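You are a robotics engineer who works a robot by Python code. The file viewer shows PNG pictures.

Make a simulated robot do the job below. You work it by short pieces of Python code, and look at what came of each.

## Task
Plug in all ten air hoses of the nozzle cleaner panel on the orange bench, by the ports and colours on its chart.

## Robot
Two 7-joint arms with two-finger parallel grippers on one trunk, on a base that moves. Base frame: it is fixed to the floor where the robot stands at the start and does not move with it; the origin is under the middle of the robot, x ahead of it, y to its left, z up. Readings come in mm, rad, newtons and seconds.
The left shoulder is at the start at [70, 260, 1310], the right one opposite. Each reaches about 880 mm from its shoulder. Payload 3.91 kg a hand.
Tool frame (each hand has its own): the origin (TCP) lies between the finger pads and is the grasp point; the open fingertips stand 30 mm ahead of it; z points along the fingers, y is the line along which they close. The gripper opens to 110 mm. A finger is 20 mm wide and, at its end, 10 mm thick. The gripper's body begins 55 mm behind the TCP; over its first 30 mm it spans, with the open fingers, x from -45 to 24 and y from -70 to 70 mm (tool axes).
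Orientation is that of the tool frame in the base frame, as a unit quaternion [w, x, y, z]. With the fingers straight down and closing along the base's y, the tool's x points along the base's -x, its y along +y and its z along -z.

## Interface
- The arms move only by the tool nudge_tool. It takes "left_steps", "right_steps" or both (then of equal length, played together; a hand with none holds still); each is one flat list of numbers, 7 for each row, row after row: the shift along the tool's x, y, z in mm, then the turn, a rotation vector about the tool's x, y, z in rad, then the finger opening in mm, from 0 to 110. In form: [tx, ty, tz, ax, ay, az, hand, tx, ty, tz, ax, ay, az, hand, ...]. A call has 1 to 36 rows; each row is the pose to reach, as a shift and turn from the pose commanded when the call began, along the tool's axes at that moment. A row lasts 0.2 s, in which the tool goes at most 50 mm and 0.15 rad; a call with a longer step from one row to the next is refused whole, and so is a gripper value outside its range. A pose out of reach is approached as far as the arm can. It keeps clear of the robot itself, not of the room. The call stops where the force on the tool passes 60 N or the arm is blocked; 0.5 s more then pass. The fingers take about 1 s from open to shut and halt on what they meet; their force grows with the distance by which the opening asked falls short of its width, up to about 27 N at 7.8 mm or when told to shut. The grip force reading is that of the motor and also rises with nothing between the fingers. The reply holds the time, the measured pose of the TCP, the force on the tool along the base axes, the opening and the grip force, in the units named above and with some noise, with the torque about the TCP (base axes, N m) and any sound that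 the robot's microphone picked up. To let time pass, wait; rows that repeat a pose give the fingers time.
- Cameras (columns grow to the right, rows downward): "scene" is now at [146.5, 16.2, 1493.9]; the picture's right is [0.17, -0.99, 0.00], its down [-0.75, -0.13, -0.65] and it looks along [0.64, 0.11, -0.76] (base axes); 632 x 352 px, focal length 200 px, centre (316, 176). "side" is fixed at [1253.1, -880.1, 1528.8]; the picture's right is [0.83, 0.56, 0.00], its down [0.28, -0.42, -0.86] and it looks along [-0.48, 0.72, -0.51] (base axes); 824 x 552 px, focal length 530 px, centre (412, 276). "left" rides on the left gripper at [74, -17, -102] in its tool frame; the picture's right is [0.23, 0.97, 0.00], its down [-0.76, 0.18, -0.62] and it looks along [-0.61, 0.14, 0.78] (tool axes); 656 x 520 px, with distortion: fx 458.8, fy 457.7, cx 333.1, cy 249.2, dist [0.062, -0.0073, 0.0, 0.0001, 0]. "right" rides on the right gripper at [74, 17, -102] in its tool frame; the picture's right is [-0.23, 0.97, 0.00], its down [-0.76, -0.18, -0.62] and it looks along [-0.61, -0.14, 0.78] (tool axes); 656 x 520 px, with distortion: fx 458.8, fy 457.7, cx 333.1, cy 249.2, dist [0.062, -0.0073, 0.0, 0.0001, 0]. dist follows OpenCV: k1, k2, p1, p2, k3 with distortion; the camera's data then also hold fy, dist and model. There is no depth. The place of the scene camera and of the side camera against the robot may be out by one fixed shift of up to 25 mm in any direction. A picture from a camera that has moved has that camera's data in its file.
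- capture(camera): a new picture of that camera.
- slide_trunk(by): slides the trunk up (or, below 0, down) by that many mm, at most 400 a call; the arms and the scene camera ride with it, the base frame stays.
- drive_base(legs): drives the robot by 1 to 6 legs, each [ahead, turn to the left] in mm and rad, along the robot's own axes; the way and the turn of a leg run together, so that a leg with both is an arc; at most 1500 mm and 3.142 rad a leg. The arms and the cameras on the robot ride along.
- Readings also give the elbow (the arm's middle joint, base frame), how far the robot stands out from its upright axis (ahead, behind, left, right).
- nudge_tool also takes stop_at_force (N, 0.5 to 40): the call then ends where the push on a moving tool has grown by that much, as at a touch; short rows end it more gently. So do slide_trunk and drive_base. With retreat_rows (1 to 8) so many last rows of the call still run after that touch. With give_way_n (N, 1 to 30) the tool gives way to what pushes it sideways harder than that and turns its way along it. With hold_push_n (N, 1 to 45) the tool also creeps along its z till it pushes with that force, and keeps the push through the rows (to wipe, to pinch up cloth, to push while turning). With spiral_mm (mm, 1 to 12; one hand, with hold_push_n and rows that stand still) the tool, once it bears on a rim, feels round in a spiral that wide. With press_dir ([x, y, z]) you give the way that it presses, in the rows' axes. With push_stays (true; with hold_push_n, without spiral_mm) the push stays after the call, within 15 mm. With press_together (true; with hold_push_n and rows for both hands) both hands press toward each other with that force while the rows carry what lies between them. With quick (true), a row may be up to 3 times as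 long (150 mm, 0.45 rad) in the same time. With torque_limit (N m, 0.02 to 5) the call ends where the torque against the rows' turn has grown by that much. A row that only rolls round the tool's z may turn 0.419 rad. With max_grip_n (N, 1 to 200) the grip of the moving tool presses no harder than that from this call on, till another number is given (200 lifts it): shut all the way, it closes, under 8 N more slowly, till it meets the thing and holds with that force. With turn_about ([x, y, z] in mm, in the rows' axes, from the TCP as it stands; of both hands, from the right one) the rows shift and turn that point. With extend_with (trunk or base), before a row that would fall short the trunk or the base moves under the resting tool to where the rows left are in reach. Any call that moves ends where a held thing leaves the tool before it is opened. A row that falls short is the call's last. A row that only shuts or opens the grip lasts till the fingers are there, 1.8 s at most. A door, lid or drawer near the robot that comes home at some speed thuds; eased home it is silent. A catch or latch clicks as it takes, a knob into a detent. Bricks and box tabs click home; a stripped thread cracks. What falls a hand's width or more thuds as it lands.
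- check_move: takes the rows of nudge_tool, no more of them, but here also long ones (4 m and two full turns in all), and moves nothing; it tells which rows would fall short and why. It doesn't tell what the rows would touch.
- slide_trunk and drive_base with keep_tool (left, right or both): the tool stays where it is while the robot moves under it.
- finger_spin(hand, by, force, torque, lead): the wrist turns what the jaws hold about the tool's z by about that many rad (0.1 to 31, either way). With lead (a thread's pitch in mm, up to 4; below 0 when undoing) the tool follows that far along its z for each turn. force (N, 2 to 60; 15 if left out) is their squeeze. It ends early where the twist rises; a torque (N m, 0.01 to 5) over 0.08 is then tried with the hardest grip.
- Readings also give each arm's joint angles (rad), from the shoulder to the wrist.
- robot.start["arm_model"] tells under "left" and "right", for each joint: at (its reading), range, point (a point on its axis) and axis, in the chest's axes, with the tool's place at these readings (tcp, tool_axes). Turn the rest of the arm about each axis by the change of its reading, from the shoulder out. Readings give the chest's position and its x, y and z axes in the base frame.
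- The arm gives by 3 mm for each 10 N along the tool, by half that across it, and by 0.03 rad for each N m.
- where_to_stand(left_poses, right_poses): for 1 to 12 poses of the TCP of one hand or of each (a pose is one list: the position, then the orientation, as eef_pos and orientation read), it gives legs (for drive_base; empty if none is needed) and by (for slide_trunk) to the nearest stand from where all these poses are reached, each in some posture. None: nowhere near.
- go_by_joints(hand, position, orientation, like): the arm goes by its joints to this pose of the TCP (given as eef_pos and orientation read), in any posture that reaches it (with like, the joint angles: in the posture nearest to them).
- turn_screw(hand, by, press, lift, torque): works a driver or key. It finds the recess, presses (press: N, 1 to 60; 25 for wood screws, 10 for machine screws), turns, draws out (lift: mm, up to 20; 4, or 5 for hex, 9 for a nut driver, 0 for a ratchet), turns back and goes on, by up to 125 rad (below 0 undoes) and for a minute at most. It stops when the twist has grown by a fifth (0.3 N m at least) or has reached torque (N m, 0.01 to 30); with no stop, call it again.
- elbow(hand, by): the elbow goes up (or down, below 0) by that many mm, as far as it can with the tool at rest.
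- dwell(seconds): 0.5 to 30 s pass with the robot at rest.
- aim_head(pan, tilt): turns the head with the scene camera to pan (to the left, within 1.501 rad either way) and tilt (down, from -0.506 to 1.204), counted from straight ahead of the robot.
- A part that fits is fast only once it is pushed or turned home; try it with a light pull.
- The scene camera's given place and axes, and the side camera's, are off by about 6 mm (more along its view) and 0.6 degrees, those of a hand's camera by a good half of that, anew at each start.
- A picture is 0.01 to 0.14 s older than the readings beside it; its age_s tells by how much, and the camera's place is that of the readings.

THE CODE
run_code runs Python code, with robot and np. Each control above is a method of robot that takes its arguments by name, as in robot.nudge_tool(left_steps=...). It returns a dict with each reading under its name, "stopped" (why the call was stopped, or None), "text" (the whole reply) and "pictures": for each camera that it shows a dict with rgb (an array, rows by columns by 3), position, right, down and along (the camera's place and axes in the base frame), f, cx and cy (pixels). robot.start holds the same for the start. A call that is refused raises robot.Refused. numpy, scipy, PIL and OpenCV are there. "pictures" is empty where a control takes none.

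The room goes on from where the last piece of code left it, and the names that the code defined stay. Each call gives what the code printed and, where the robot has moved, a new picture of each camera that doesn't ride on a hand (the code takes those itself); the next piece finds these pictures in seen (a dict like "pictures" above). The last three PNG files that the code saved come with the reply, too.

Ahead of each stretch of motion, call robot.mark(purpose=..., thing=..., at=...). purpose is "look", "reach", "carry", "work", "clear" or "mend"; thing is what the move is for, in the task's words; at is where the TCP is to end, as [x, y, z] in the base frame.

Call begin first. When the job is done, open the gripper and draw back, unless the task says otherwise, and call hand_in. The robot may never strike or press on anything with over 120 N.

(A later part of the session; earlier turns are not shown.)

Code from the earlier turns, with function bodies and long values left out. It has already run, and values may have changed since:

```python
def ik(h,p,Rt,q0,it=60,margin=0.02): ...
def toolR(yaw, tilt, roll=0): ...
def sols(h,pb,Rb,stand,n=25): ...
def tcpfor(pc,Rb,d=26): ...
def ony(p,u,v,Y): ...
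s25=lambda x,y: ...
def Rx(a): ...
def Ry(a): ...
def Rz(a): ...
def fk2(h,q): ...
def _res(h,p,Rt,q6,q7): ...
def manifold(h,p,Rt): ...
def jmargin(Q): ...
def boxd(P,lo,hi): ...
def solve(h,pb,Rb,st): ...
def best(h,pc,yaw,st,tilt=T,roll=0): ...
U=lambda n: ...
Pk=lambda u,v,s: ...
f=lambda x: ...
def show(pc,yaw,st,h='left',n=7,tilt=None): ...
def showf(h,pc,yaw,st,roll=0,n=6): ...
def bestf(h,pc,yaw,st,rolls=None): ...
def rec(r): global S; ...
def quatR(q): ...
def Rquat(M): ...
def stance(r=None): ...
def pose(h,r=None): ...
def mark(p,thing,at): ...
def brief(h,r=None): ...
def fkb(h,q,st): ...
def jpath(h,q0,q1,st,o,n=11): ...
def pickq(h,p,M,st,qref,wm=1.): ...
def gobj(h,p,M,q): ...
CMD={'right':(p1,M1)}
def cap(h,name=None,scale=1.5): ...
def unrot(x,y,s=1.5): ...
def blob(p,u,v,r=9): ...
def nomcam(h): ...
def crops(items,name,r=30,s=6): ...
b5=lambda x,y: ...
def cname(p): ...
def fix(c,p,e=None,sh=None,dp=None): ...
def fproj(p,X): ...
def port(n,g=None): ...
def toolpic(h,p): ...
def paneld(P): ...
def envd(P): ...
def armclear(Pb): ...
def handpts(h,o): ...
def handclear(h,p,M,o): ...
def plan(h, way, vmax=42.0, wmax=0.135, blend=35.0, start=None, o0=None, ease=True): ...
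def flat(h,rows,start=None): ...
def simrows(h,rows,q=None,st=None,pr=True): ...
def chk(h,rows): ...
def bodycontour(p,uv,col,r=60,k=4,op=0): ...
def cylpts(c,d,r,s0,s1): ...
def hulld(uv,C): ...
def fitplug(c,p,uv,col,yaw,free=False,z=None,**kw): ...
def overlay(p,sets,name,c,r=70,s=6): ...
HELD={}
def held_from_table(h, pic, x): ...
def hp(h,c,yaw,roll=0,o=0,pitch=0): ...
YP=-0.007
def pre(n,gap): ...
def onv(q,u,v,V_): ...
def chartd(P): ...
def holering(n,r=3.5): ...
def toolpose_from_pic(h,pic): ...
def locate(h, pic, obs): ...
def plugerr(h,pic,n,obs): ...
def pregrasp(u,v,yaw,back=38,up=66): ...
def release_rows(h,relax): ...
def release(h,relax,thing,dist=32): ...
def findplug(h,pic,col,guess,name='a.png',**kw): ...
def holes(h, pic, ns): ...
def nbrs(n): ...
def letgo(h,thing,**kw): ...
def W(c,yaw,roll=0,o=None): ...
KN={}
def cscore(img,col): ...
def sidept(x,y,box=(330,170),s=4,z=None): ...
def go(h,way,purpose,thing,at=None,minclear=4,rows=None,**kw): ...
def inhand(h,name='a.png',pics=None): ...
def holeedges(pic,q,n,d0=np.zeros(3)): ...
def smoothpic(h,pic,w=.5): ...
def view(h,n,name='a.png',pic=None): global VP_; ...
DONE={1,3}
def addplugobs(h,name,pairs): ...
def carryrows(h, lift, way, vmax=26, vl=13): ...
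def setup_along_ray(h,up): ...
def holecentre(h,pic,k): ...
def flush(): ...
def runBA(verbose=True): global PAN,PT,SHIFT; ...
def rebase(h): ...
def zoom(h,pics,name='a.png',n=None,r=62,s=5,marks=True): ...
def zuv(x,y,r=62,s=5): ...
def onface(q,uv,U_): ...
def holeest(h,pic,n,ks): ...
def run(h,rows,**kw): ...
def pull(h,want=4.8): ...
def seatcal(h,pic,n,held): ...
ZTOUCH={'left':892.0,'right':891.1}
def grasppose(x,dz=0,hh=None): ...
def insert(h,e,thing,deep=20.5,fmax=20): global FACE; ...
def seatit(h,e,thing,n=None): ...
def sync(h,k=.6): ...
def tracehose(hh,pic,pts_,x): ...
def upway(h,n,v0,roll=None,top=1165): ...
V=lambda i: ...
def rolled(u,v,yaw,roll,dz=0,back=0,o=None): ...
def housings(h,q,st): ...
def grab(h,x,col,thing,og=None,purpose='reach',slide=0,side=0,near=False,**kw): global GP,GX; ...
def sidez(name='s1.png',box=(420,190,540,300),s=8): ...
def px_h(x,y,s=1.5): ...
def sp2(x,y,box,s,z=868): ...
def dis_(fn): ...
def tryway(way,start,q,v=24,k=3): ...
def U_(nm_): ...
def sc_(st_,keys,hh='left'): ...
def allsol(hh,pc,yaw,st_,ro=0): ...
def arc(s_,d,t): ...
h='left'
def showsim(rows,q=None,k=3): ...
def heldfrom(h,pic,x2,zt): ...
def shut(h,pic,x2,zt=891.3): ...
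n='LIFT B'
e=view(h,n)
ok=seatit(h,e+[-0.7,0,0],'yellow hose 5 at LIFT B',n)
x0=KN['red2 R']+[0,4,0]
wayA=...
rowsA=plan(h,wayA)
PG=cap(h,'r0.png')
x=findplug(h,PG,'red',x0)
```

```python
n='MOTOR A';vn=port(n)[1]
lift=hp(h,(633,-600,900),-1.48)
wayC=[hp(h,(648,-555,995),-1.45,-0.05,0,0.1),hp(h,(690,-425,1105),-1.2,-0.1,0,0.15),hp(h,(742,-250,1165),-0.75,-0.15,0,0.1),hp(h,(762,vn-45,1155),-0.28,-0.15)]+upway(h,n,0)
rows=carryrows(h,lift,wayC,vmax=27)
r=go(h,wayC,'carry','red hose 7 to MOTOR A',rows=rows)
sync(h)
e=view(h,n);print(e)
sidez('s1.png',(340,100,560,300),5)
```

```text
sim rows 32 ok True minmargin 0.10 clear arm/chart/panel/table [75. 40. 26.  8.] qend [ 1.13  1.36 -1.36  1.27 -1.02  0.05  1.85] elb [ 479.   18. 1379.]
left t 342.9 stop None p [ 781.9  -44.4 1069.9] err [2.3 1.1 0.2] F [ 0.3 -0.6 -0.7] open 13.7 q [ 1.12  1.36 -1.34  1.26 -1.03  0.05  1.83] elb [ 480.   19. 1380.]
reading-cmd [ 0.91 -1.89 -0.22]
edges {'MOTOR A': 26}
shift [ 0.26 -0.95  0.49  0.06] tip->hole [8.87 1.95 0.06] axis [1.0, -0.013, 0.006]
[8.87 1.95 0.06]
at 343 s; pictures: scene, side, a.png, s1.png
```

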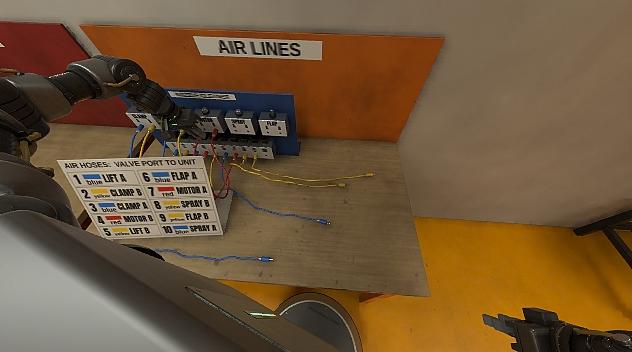

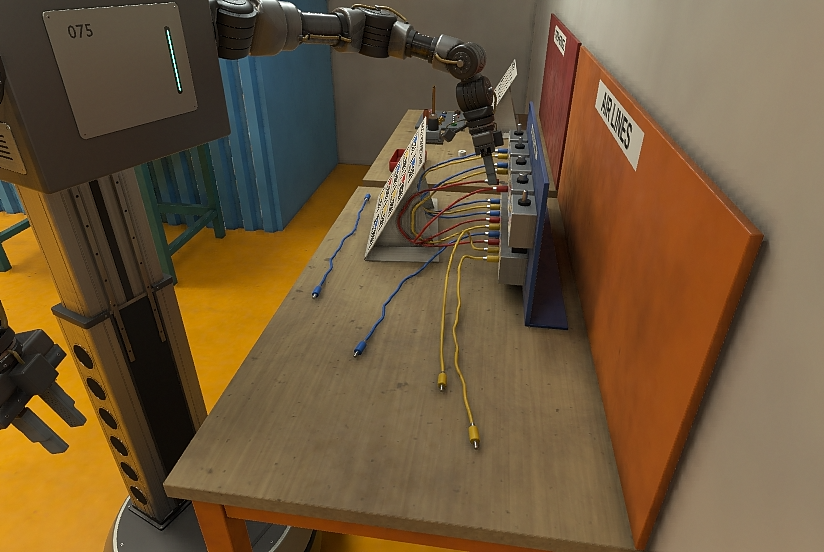

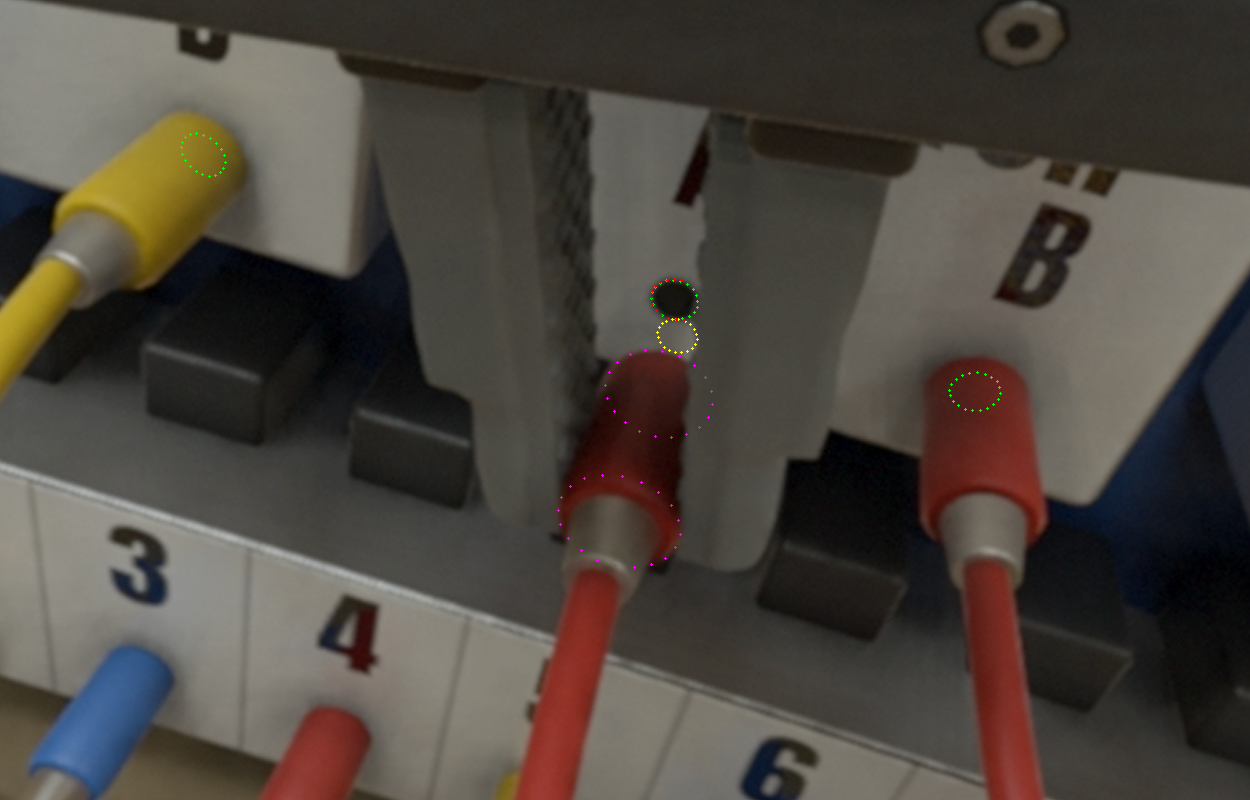

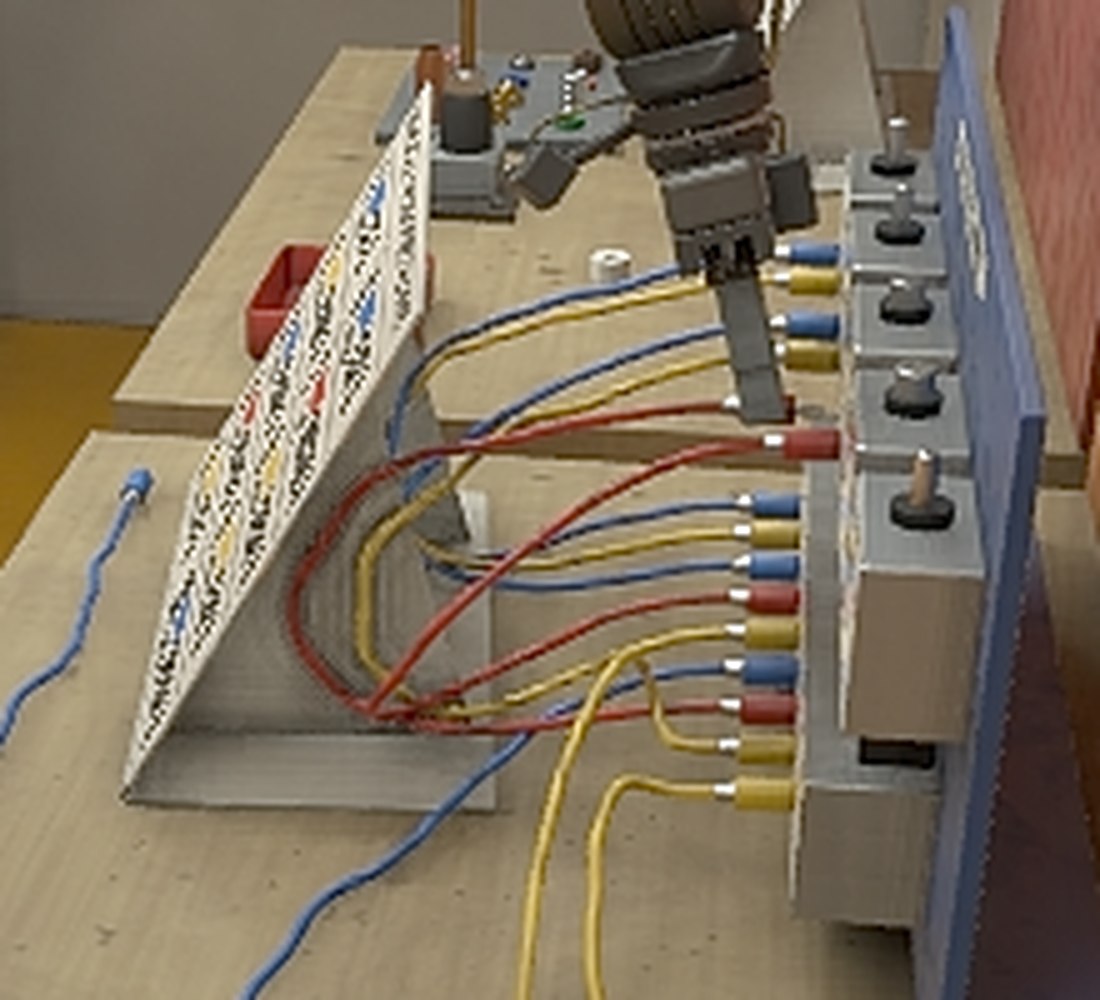

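```python
ok=seatit(h,e+[0.4,0,-0.3],'red hose 7 at MOTOR A',n);print(ok,DONE)
PG=cap(h,'r0.png')
sidez('s1.png',(280,100,560,450),3.2)
```

```text
left t 344.6 stop None p [ 795.1  -43.  1071.5] err [-2.6 -0.2  1.9] F [-5.3 -1.3 -0.4] open 13.7 q [ 1.15  1.31 -1.34  1.16 -1.06  0.07  1.78] elb [ 493.    6. 1372.]
depth [ 4.43 -0.29  1.9 ]
left t 346.1 stop None p [ 804.9  -43.3 1071.6] err [-6.3 -0.5  2. ] F [-15.9  -1.8   1. ] open 13.7 q [ 1.18  1.26 -1.35  1.07 -1.09  0.09  1.74] elb [ 504.   -5. 1371.]
{'heard': 'snap'}
depth [14.24 -0.61  2.  ] heard snap
left t 346.7 stop None p [ 803.3  -43.5 1069.9] err [ 4.3 -0.7  0.3] F [5.5 0.3 2.2] open 13.7 q [ 1.15  1.3  -1.33  1.15 -1.05  0.07  1.77] elb [ 497.    4. 1372.]
pull 5.5 N, moved -1.6 mm
HOLDS
MOTOR A [] shift [0. 0. 0.] hole-held: s 13.78 up 0.19 y 1.05
MOTOR A [] shift [0. 0. 0.] hole-held: s 13.78 up 0.19 y 1.05
True {1, 2, 3, 4, 'CLAMP B', 5, 7, 8, 9, 6, 'MOTOR A', 'MOTOR B', 'LIFT A', 'LIFT B', 'CLAMP A'}
at 347 s; pictures: scene, side, r0.png, s1.png
```

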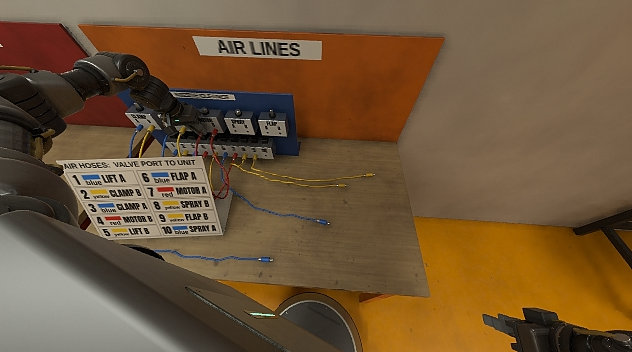

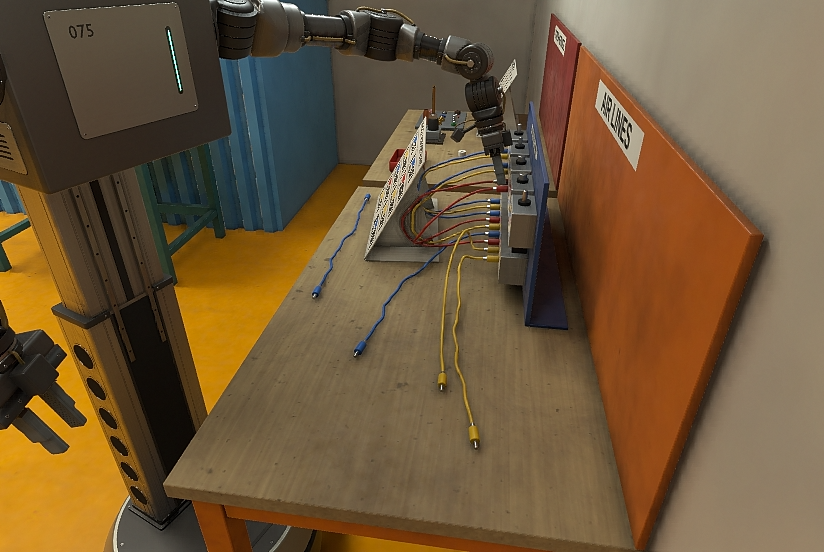

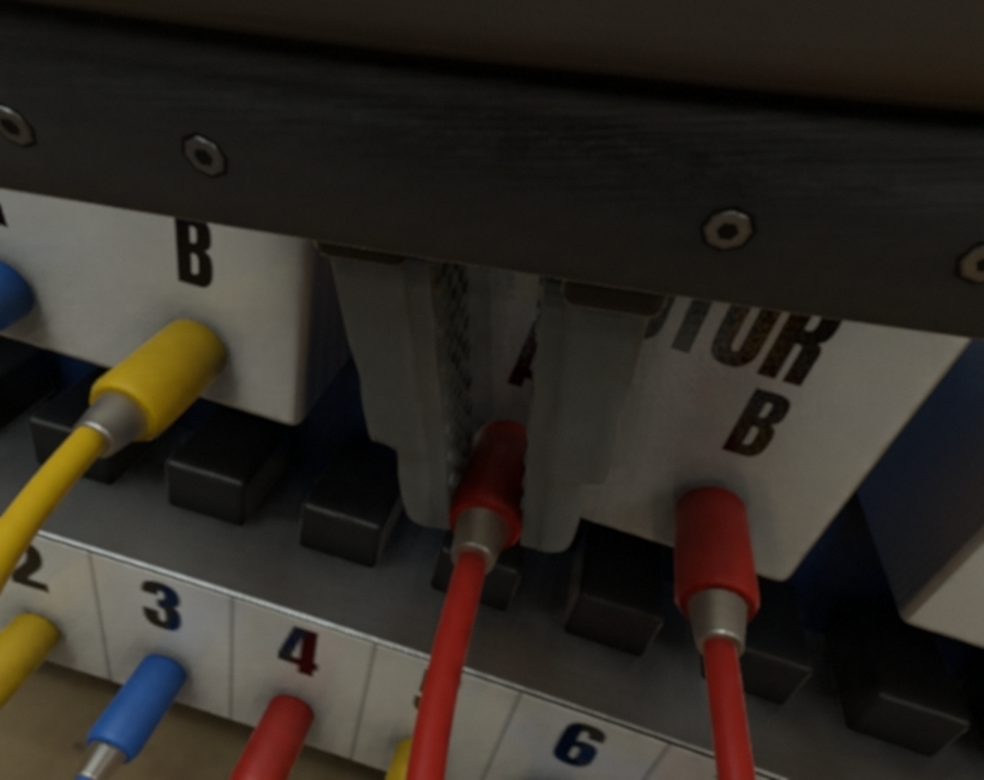

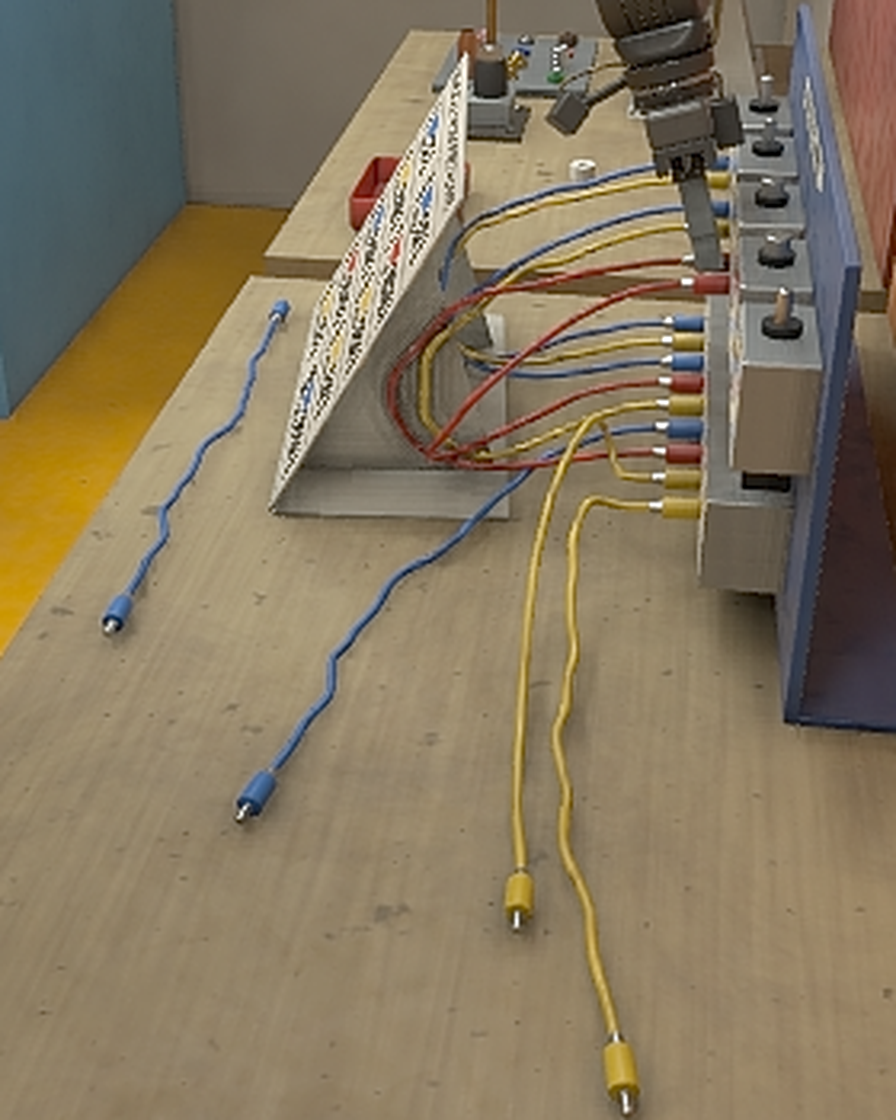

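```python
letgo(h,'red hose 7 at MOTOR A'); sync(h)
x0=np.array([404.5,-344,-1.66])
wayA=[W((765,-110,1115),-0.25,-0.15),W((715,-270,1100),-0.85,-0.12),W((600,-350,1000),-1.35,-0.08),W((480,-325,930),-1.6,-0.03),pregrasp(*x0,back=28,up=42)]
rowsA=plan(h,wayA)
o=showsim(rowsA);chk(h,rowsA)
pg,Mg=grasppose(x0)
o2=simrows(h,plan(h,[(pg,Mg,29)],start=wayA[-1][:2]),q=o[-1][0]);qG=o2[-1][0]
p0=pre(10,11)
wayC=[hp(h,(408,-350,895),-1.66),hp(h,(470,-410,935),-1.35,-0.05),hp(h,(600,-470,1000),-0.9,-0.1),hp(h,(730,-430,1015),-0.5,-0.15),hp(h,(772,-320,990),-0.2,-0.15),hp(h,(777,p0[1]-5,955),-0.04,-0.15),hp(h,p0+[0,-1.5,0],YP,-0.15)]
o3=tryway(wayC,(pg,Mg),qG)
```

```text
left t 349.0 stop None p [ 794.1  -38.7 1099. ] err [ 1.  -0.6 -1. ] F [ 0.1 -0.9  0.4] open 26.8 q [ 1.2   1.34 -1.31  1.19 -1.15  0.06  1.78] elb [ 488.   12. 1387.]
sim rows 17 ok True minmargin 0.17 clear arm/chart/panel/table [90. 49. 19. 41.] qend [ 0.57  1.17 -1.58  2.31 -0.64 -0.73  0.88] elb [ 464.   -6. 1268.]
0 [ 785.  -55. 1109.] [ 1.21  1.36 -1.3   1.28 -1.17  0.04  1.79] True [127.  71.  19. 214.]
3 [ 744. -157. 1135.] [ 1.25  1.36 -1.27  1.63 -1.26  0.02  1.76] True [113.  76.  55. 240.]
6 [ 710. -260. 1121.] [ 1.26  1.23 -1.29  1.81 -1.29 -0.01  1.65] True [107.  65.  86. 227.]
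9 [ 630. -321. 1051.] [ 1.11  1.15 -1.37  2.01 -1.16 -0.16  1.49] True [ 90.  59. 138. 158.]
12 [ 531. -328.  984.] [ 0.9   1.14 -1.47  2.18 -0.99 -0.39  1.26] True [ 96.  73. 236.  92.]
15 [ 419. -311.  936.] [ 0.6   1.17 -1.57  2.3  -0.68 -0.69  0.92] True [118. 117. 340.  44.]
16 [ 408. -310.  932.] [ 0.57  1.17 -1.58  2.31 -0.64 -0.73  0.88] True [123. 124. 351.  41.]
every row is in reach
sim rows 3 ok True minmargin 0.24 clear arm/chart/panel/table [109. 115. 352.  -1.] qend [ 0.52  1.04 -1.59  2.18 -0.57 -0.75  0.82] elb [ 467.  -34. 1228.]
sim rows 27 ok True minmargin 0.23 clear arm/chart/panel/table [55. 79. 27. 10.] qend [ 0.96  1.   -1.39  1.44 -0.86 -0.32  2.2 ] elb [ 543.  -72. 1290.]
0 [ 407. -340.  901.] [ 0.55  1.05 -1.59  2.21 -0.62 -0.76  0.88] True [111. 120. 351.  10.]
3 [ 445. -377.  944.] [ 0.75  0.97 -1.57  2.28 -0.92 -0.74  1.39] True [ 90. 146. 322.  52.]
6 [ 497. -414.  974.] [ 0.92  0.88 -1.54  2.24 -1.09 -0.65  1.79] True [ 68. 171. 275.  82.]
9 [ 554. -441. 1003.] [ 1.05  0.82 -1.5   2.15 -1.17 -0.54  2.03] True [ 64. 194. 223. 111.]
12 [ 617. -454. 1027.] [ 1.13  0.79 -1.45  2.   -1.21 -0.44  2.17] True [ 68. 211. 167. 134.]
15 [ 684. -434. 1035.] [ 1.16  0.83 -1.4   1.82 -1.18 -0.37  2.18] True [ 70. 200. 102. 142.]
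18 [ 735. -391. 1032.] [ 1.15  0.88 -1.38  1.67 -1.14 -0.33  2.19] True [ 73. 176.  53. 140.]
21 [ 759. -327. 1016.] [ 1.11  0.98 -1.37  1.6  -1.06 -0.31  2.2 ] True [ 73. 133.  32. 124.]
24 [ 767. -273.  975.] [ 1.01  1.02 -1.37  1.5  -0.93 -0.32  2.22] True [67. 87. 27. 82.]
26 [ 768. -265.  945.] [ 0.96  1.   -1.39  1.44 -0.86 -0.32  2.2 ] True [55. 79. 28. 53.]
at 349 s; pictures: scene, side
```

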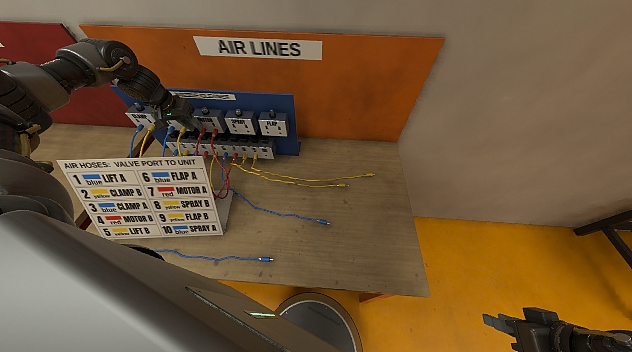

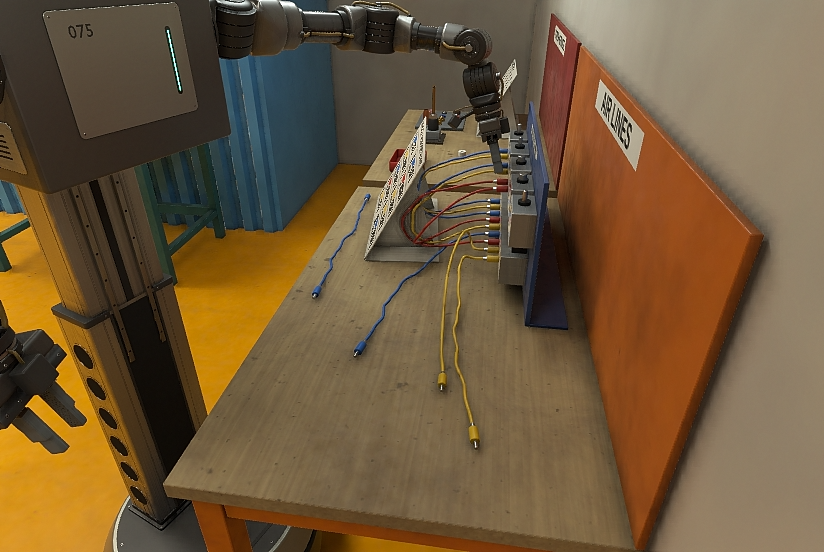

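```python
r=go(h,wayA,'reach','blue hose 10',rows=rowsA)
sync(h)
PG=cap(h,'r0.png')
x=findplug(h,PG,'blue',x0);print(x)
```

```text
sim rows 17 ok True minmargin 0.17 clear arm/chart/panel/table [90. 49. 19. 41.] qend [ 0.57  1.17 -1.58  2.31 -0.64 -0.73  0.88] elb [ 464.   -6. 1268.]
left t 352.9 stop None p [ 405.9 -308.3  933.6] err [-1.7  1.9  1.5] F [ 0.4  0.  -0.4] open 28.8 q [ 0.59  1.17 -1.62  2.31 -0.62 -0.73  0.88] elb [ 466.   -4. 1272.]
plug [ 403.7  -346.88   -1.56] rms 0.57
[ 403.7  -346.88   -1.56]
at 353 s; pictures: scene, side, r0.png, a.png
```

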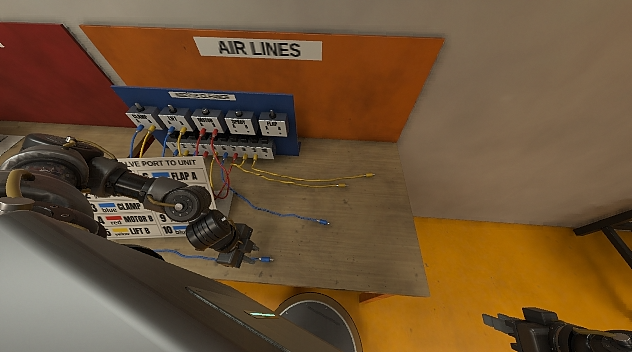

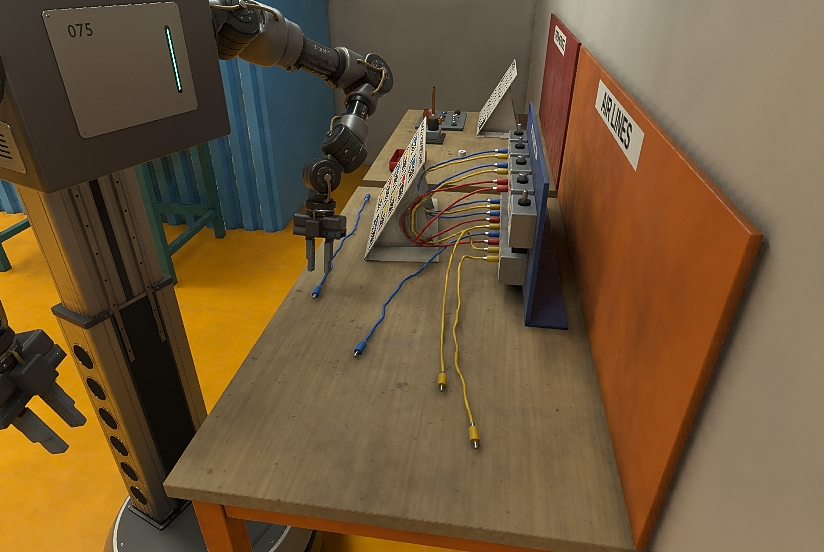

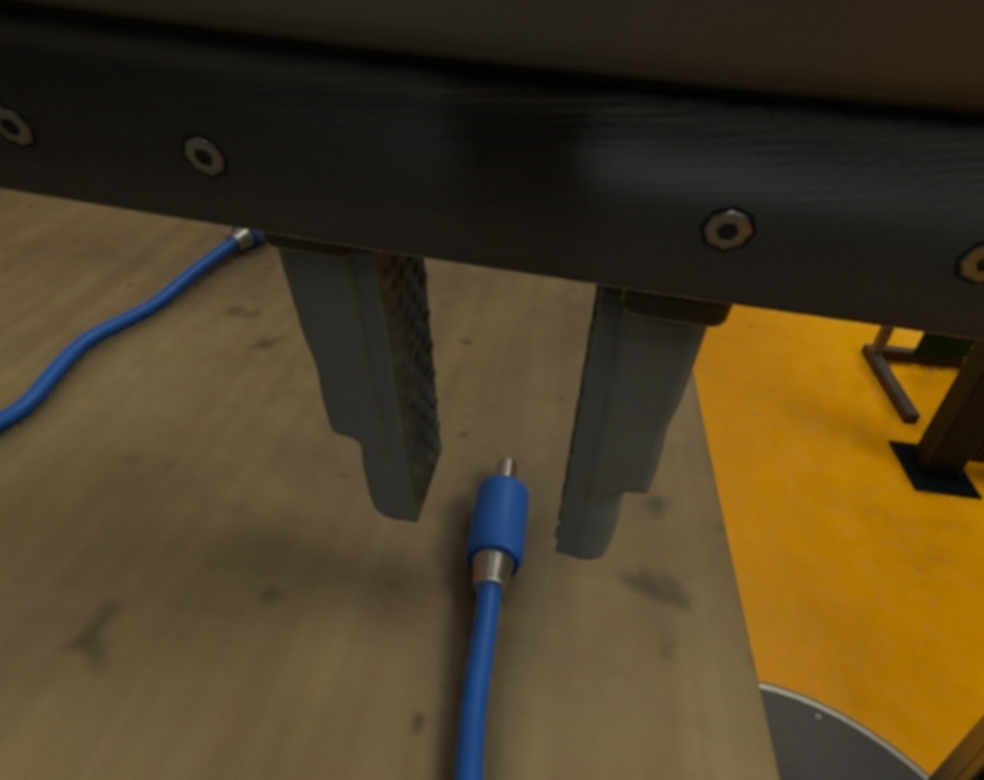

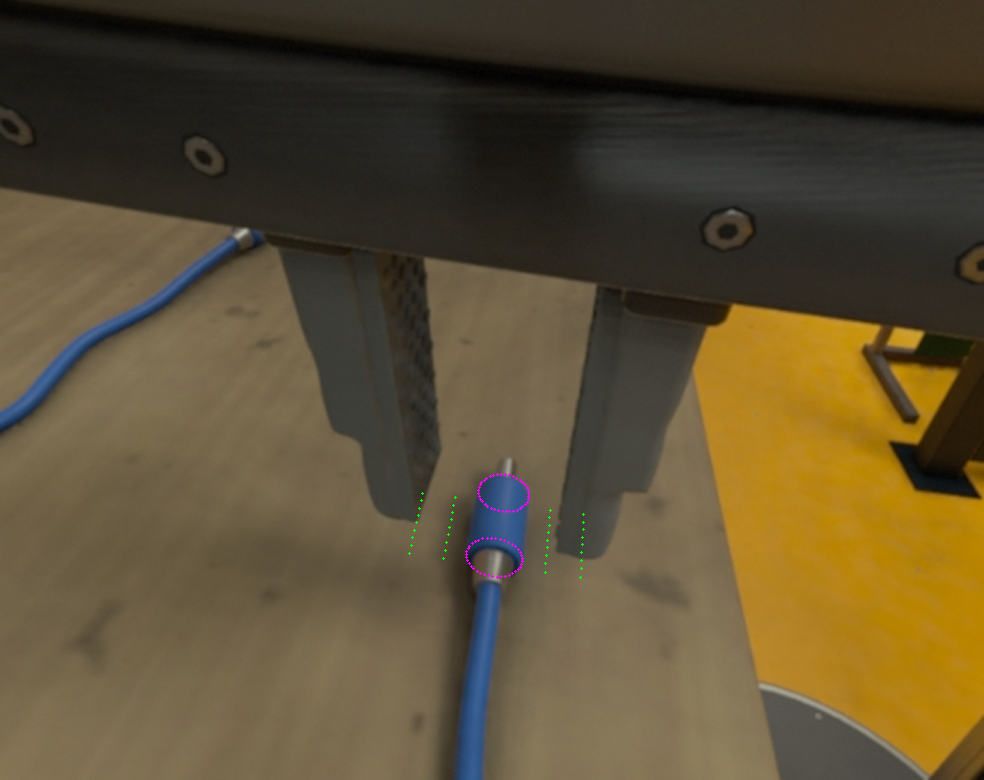

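```python
BACK=-0.8
r=grab(h,x,'blue','blue hose 10')
print(HELD)
inhand(h)
n=10;p0=pre(10,11)
lift=hp(h,(405,-356,893),-1.56)
wayC=[hp(h,(450,-460,925),-1.35,-0.04),hp(h,(590,-505,985),-0.9,-0.1),hp(h,(725,-430,1010),-0.5,-0.15),hp(h,(772,-320,990),-0.2,-0.15),hp(h,(777,p0[1]-5,955),-0.04,-0.15),hp(h,p0+[0,-1.5,0],YP,-0.15)]
rows=carryrows(h,lift,wayC,vmax=26)
o=showsim(rows);chk(h,rows[:36])
```

```text
sim rows 5 ok True minmargin 0.22 clear arm/chart/panel/table [113. 126. 355.  -1.] qend [ 0.52  1.03 -1.62  2.18 -0.51 -0.79  0.89] elb [ 467.  -36. 1227.]
left t 354.3 stop None p [ 403.3 -340.2  892. ] err [-0.4  1.   1.9] F [-0.2  1.4  6.9] open 28.8 q [ 0.51  1.04 -1.61  2.19 -0.52 -0.79  0.89] elb [ 464.  -34. 1230.]
left t 355.1 stop None p [ 401.3 -340.8  891.6] err [-2.3  0.4  1.5] F [-1.4  2.4  7.4] open 13.6 q [ 0.51  1.03 -1.61  2.19 -0.52 -0.79  0.89] elb [ 464.  -34. 1230.]
Fz 6.9 z 892.0 891.6 plug [ 403.91 -343.22   -1.54] rms 0.85 in tool [ 2.43  2.35 25.21] s 4.61 up -24.90
{'right': array([ 1.08, -0.4 , 25.18]), 'left': array([ 2.43,  0.  , 25.21])}
sim rows 29 ok True minmargin 0.25 clear arm/chart/panel/table [56. 82. 23.  8.] qend [ 0.96  0.99 -1.39  1.4  -0.85 -0.31  2.18] elb [ 544.  -76. 1291.]
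0 [ 404. -345.  899.] [ 0.54  1.03 -1.61  2.21 -0.57 -0.8   0.94] True [115. 132. 358.   8.]
3 [ 413. -370.  923.] [ 0.64  0.97 -1.61  2.27 -0.76 -0.84  1.2 ] True [ 98. 151. 352.  31.]
6 [ 437. -426.  941.] [ 0.81  0.79 -1.62  2.25 -1.02 -0.82  1.64] True [ 65. 189. 336.  49.]
9 [ 492. -469.  968.] [ 0.96  0.7  -1.58  2.17 -1.15 -0.7   1.96] True [ 69. 220. 289.  76.]
12 [ 561. -491.  998.] [ 1.07  0.68 -1.51  2.04 -1.19 -0.56  2.14] True [ 77. 240. 231. 105.]
15 [ 631. -476. 1018.] [ 1.13  0.73 -1.45  1.91 -1.18 -0.45  2.19] True [ 74. 232. 163. 125.]
18 [ 698. -438. 1030.] [ 1.16  0.8  -1.41  1.75 -1.16 -0.36  2.18] True [ 72. 207.  91. 137.]
21 [ 742. -377. 1026.] [ 1.14  0.9  -1.38  1.64 -1.1  -0.32  2.18] True [ 77. 167.  46. 133.]
24 [ 768. -307. 1007.] [ 1.08  0.99 -1.37  1.54 -1.02 -0.3   2.19] True [ 74. 121.  24. 114.]
27 [ 773. -267.  953.] [ 0.97  0.99 -1.39  1.42 -0.87 -0.31  2.19] True [63. 83. 23. 61.]
28 [ 773. -266.  946.] [ 0.96  0.99 -1.39  1.4  -0.85 -0.31  2.18] True [56. 82. 23. 53.]
every row is in reach
at 355 s; pictures: scene, side, a.png
```

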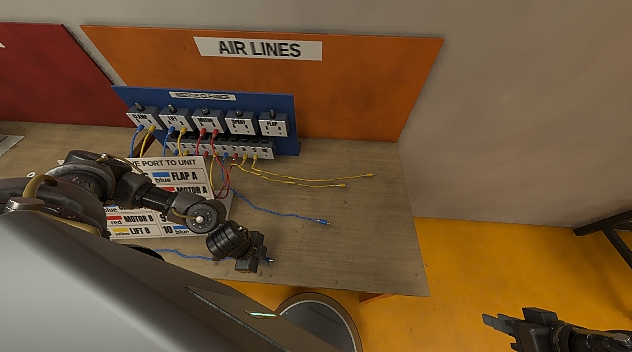

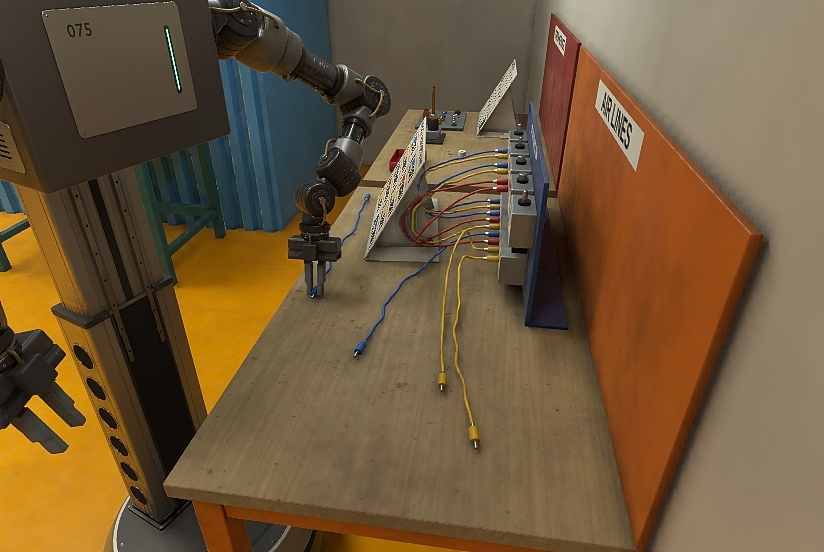

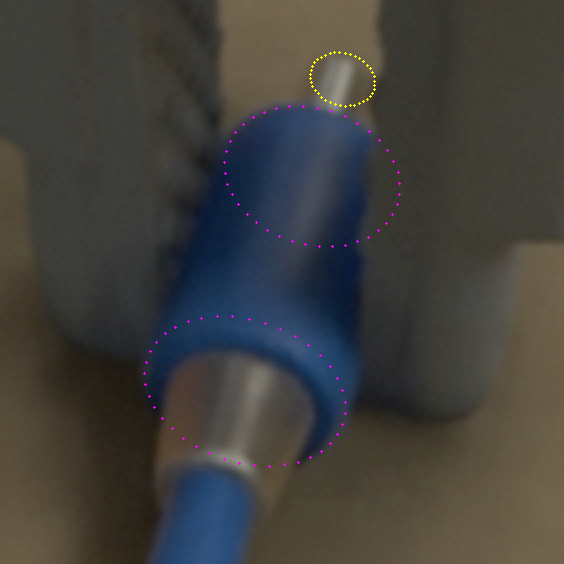

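```python
pc,Mc=CMD[h];d=np.array([np.cos(-1.55),np.sin(-1.55),0]);nl=np.array([-d[1],d[0],0])
mark('reach','blue hose 10',pc-3.4*d)
r=run(h,[(pc+[0,0,1.6],Mc,20),(pc+[0,0,2.2],Mc,21),(pc-2*d+[0,0,2.2],Mc,21),(pc-3.4*d+[0,0,1.8],Mc,21),(pc-3.4*d+[0,0,0],Mc,21)])
PG=cap(h)
x2=findplug(h,PG,'blue',(403.5,-343.5,-1.55));
shut(h,PG,x2)
r=run(h,[(pc-3.4*d,Mc,0)])
inhand(h)
```

```text
left t 356.6 stop None p [ 403.2 -337.5  891.4] err [-0.3  0.3  1.3] F [0.5 1.6 6.6] open 20.7 q [ 0.51  1.04 -1.6   2.19 -0.52 -0.79  0.88] elb [ 464.  -28. 1228.]
plug [ 401.49 -342.9    -1.55] rms 2.16
in tool [-0.08 -1.66 25.93] s 7.23
left t 357.4 stop None p [ 402.8 -337.4  891.4] err [-0.8  0.4  1.3] F [0.4 0.6 5.9] open 13.7 q [ 0.5   1.04 -1.6   2.19 -0.51 -0.79  0.88] elb [ 463.  -30. 1227.]
at 357 s; pictures: scene, side, a.png
```

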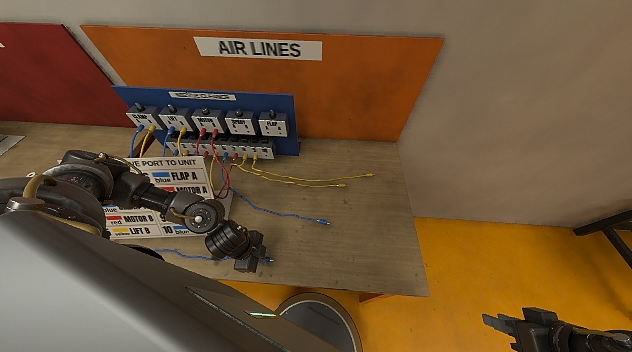

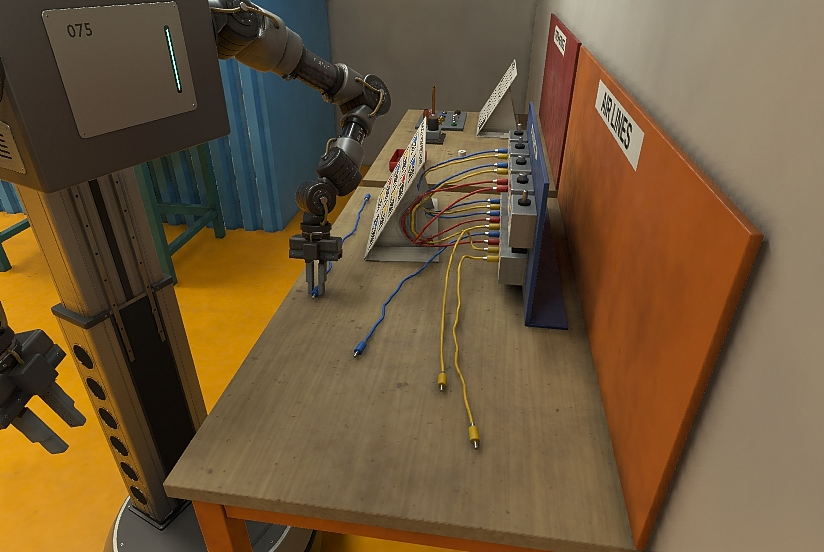

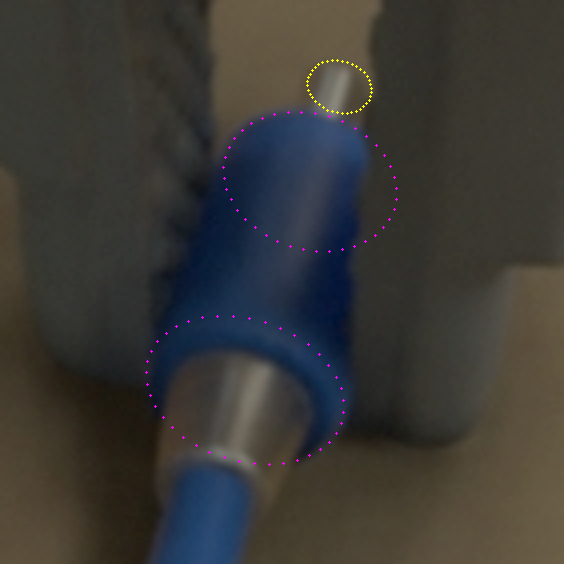

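```python
lift=hp(h,(404,-356,893),-1.56)
wayC=[hp(h,(450,-460,925),-1.35,-0.04),hp(h,(590,-505,985),-0.9,-0.1),hp(h,(725,-430,1010),-0.5,-0.15),hp(h,(772,-320,990),-0.2,-0.15),hp(h,(777,p0[1]-5,955),-0.04,-0.15),hp(h,p0+[0,-1.5,0],YP,-0.15)]
rows=carryrows(h,lift,wayC,vmax=26)
r=go(h,wayC,'carry','blue hose 10 to valve port 10',rows=rows)
sync(h)
e=view(h,n);print(e)
sidez('s1.png',(280,100,560,450),3.2)
```

```text
sim rows 29 ok True minmargin 0.24 clear arm/chart/panel/table [56. 80. 25.  7.] qend [ 0.96  0.99 -1.39  1.42 -0.85 -0.32  2.19] elb [ 543.  -74. 1291.]
left t 363.7 stop None p [ 770.4 -264.   944.9] err [ 0.4  1.5 -0.6] F [ 0.5  0.3 -0.8] open 13.5 q [ 0.95  0.99 -1.38  1.42 -0.85 -0.31  2.19] elb [ 543.  -73. 1288.]
reading-cmd [ 1.13 -0.39 -1.48]
edges {10: 20}
shift [ 0.04 -1.07  0.08  0.01] tip->hole [10.23 -0.52  1.34] axis [1.0, -0.008, -0.001]
[10.23 -0.52  1.34]
at 364 s; pictures: scene, side, a.png, s1.png
```

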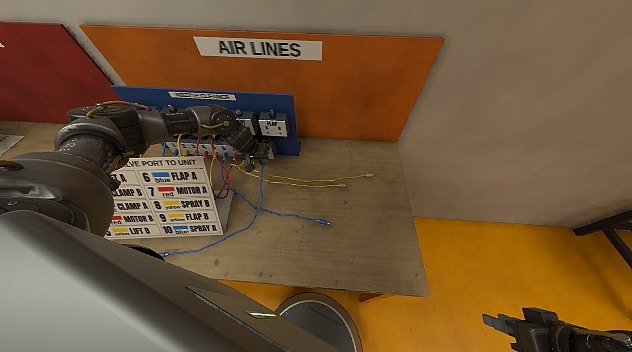

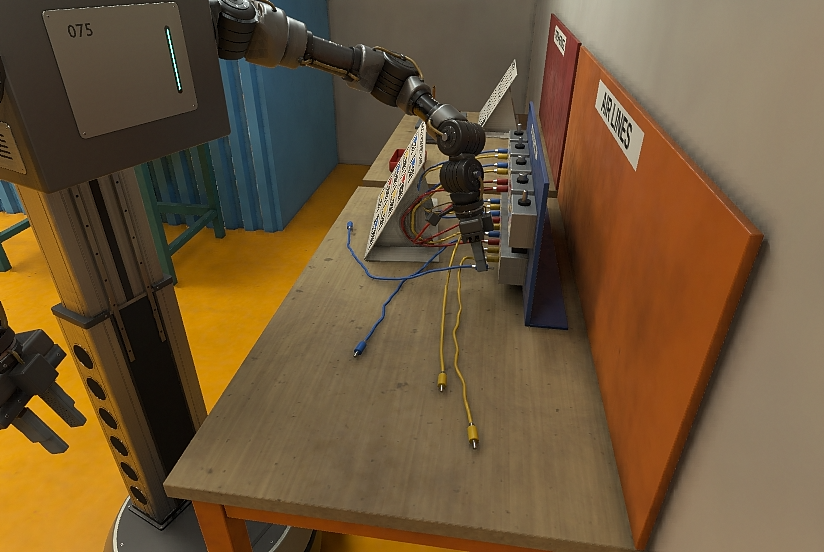

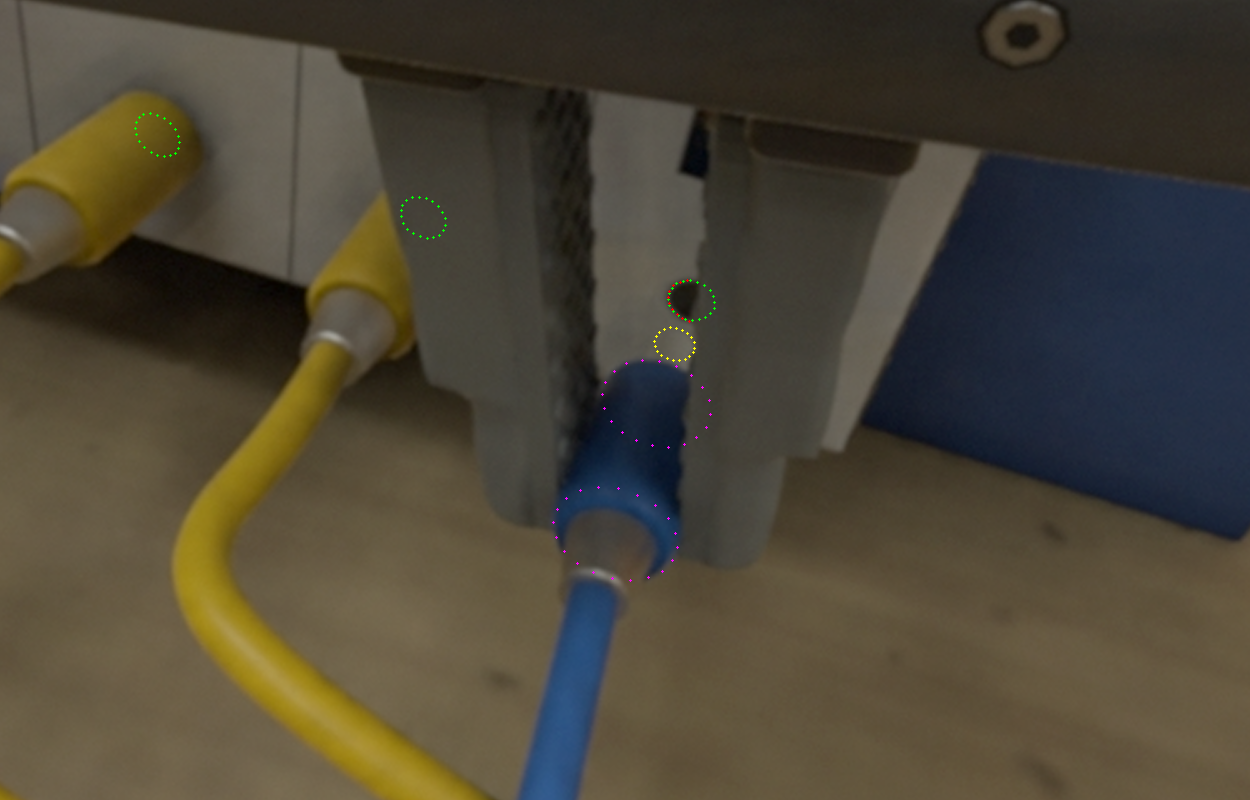

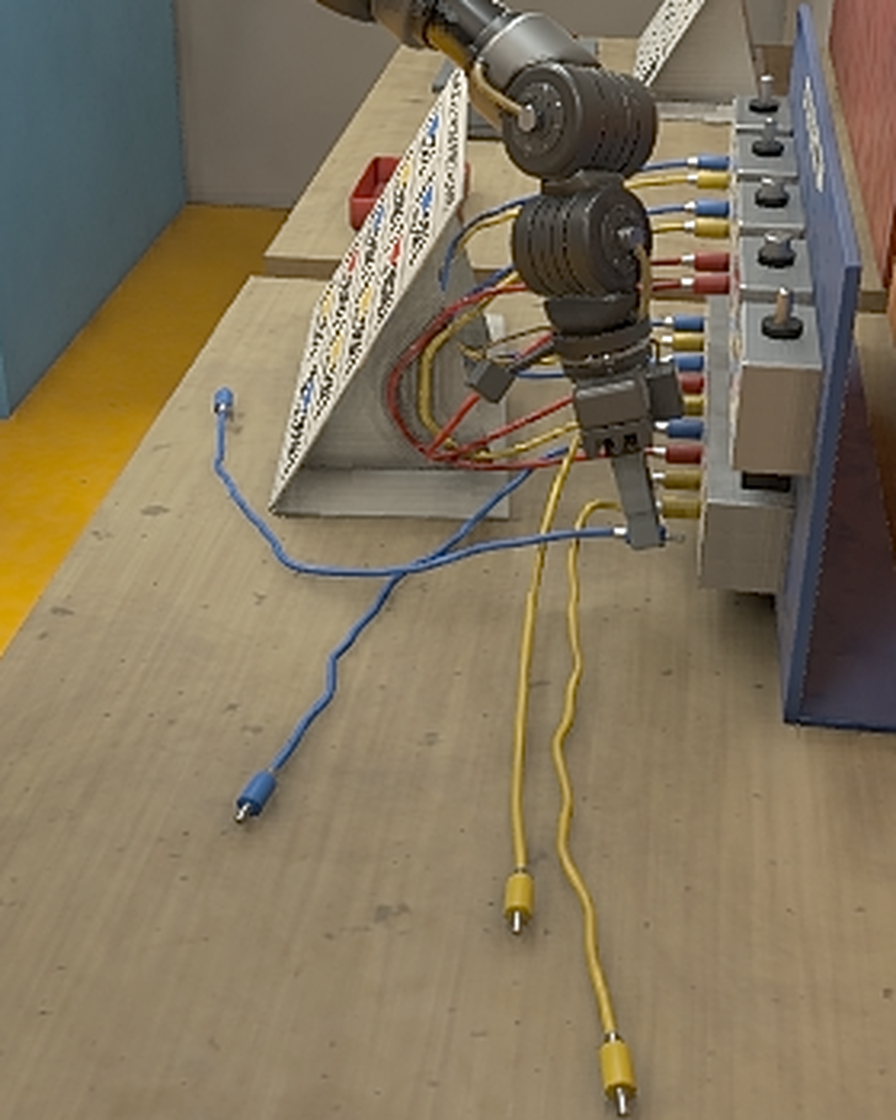

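```python
ok=seatit(h,e+[0.2,0,-0.2],'blue hose 10 at valve port 10',n);print(ok,DONE)
PG=cap(h,'r0.png')
sidez('s1.png',(320,190,440,310),8)
```

```text
left t 365.8 stop None p [ 785.5 -266.2  946.2] err [-2.3 -1.3  0. ] F [-3.9  0.1  0. ] open 13.5 q [ 0.97  0.96 -1.38  1.34 -0.87 -0.28  2.15] elb [ 549.  -85. 1288.]
depth [ 4.73 -1.37  0.01]
left t 367.3 stop None p [ 795.5 -264.9  946.3] err [-5.7  0.1  0.1] F [-12.    0.8  -0.2] open 13.5 q [ 1.01  0.94 -1.42  1.28 -0.87 -0.24  2.14] elb [ 558.  -93. 1291.]
{'heard': 'snap'}
depth [14.77 -0.03  0.11] heard snap
left t 368.0 stop None p [ 795.  -265.1  945.8] err [ 3.6 -0.1 -0.4] F [ 6.4  0.1 -0.9] open 13.5 q [ 1.    0.95 -1.41  1.32 -0.85 -0.27  2.15] elb [ 553.  -88. 1293.]
pull 6.4 N, moved -0.5 mm
HOLDS
10 [] shift [0. 0. 0.] hole-held: s 12.14 up 0.20 y 2.14
10 [] shift [0. 0. 0.] hole-held: s 12.14 up 0.20 y 2.14
True {1, 2, 3, 4, 'CLAMP B', 5, 7, 8, 9, 6, 'MOTOR A', 10, 'MOTOR B', 'LIFT A', 'LIFT B', 'CLAMP A'}
at 368 s; pictures: scene, side, r0.png, s1.png
```

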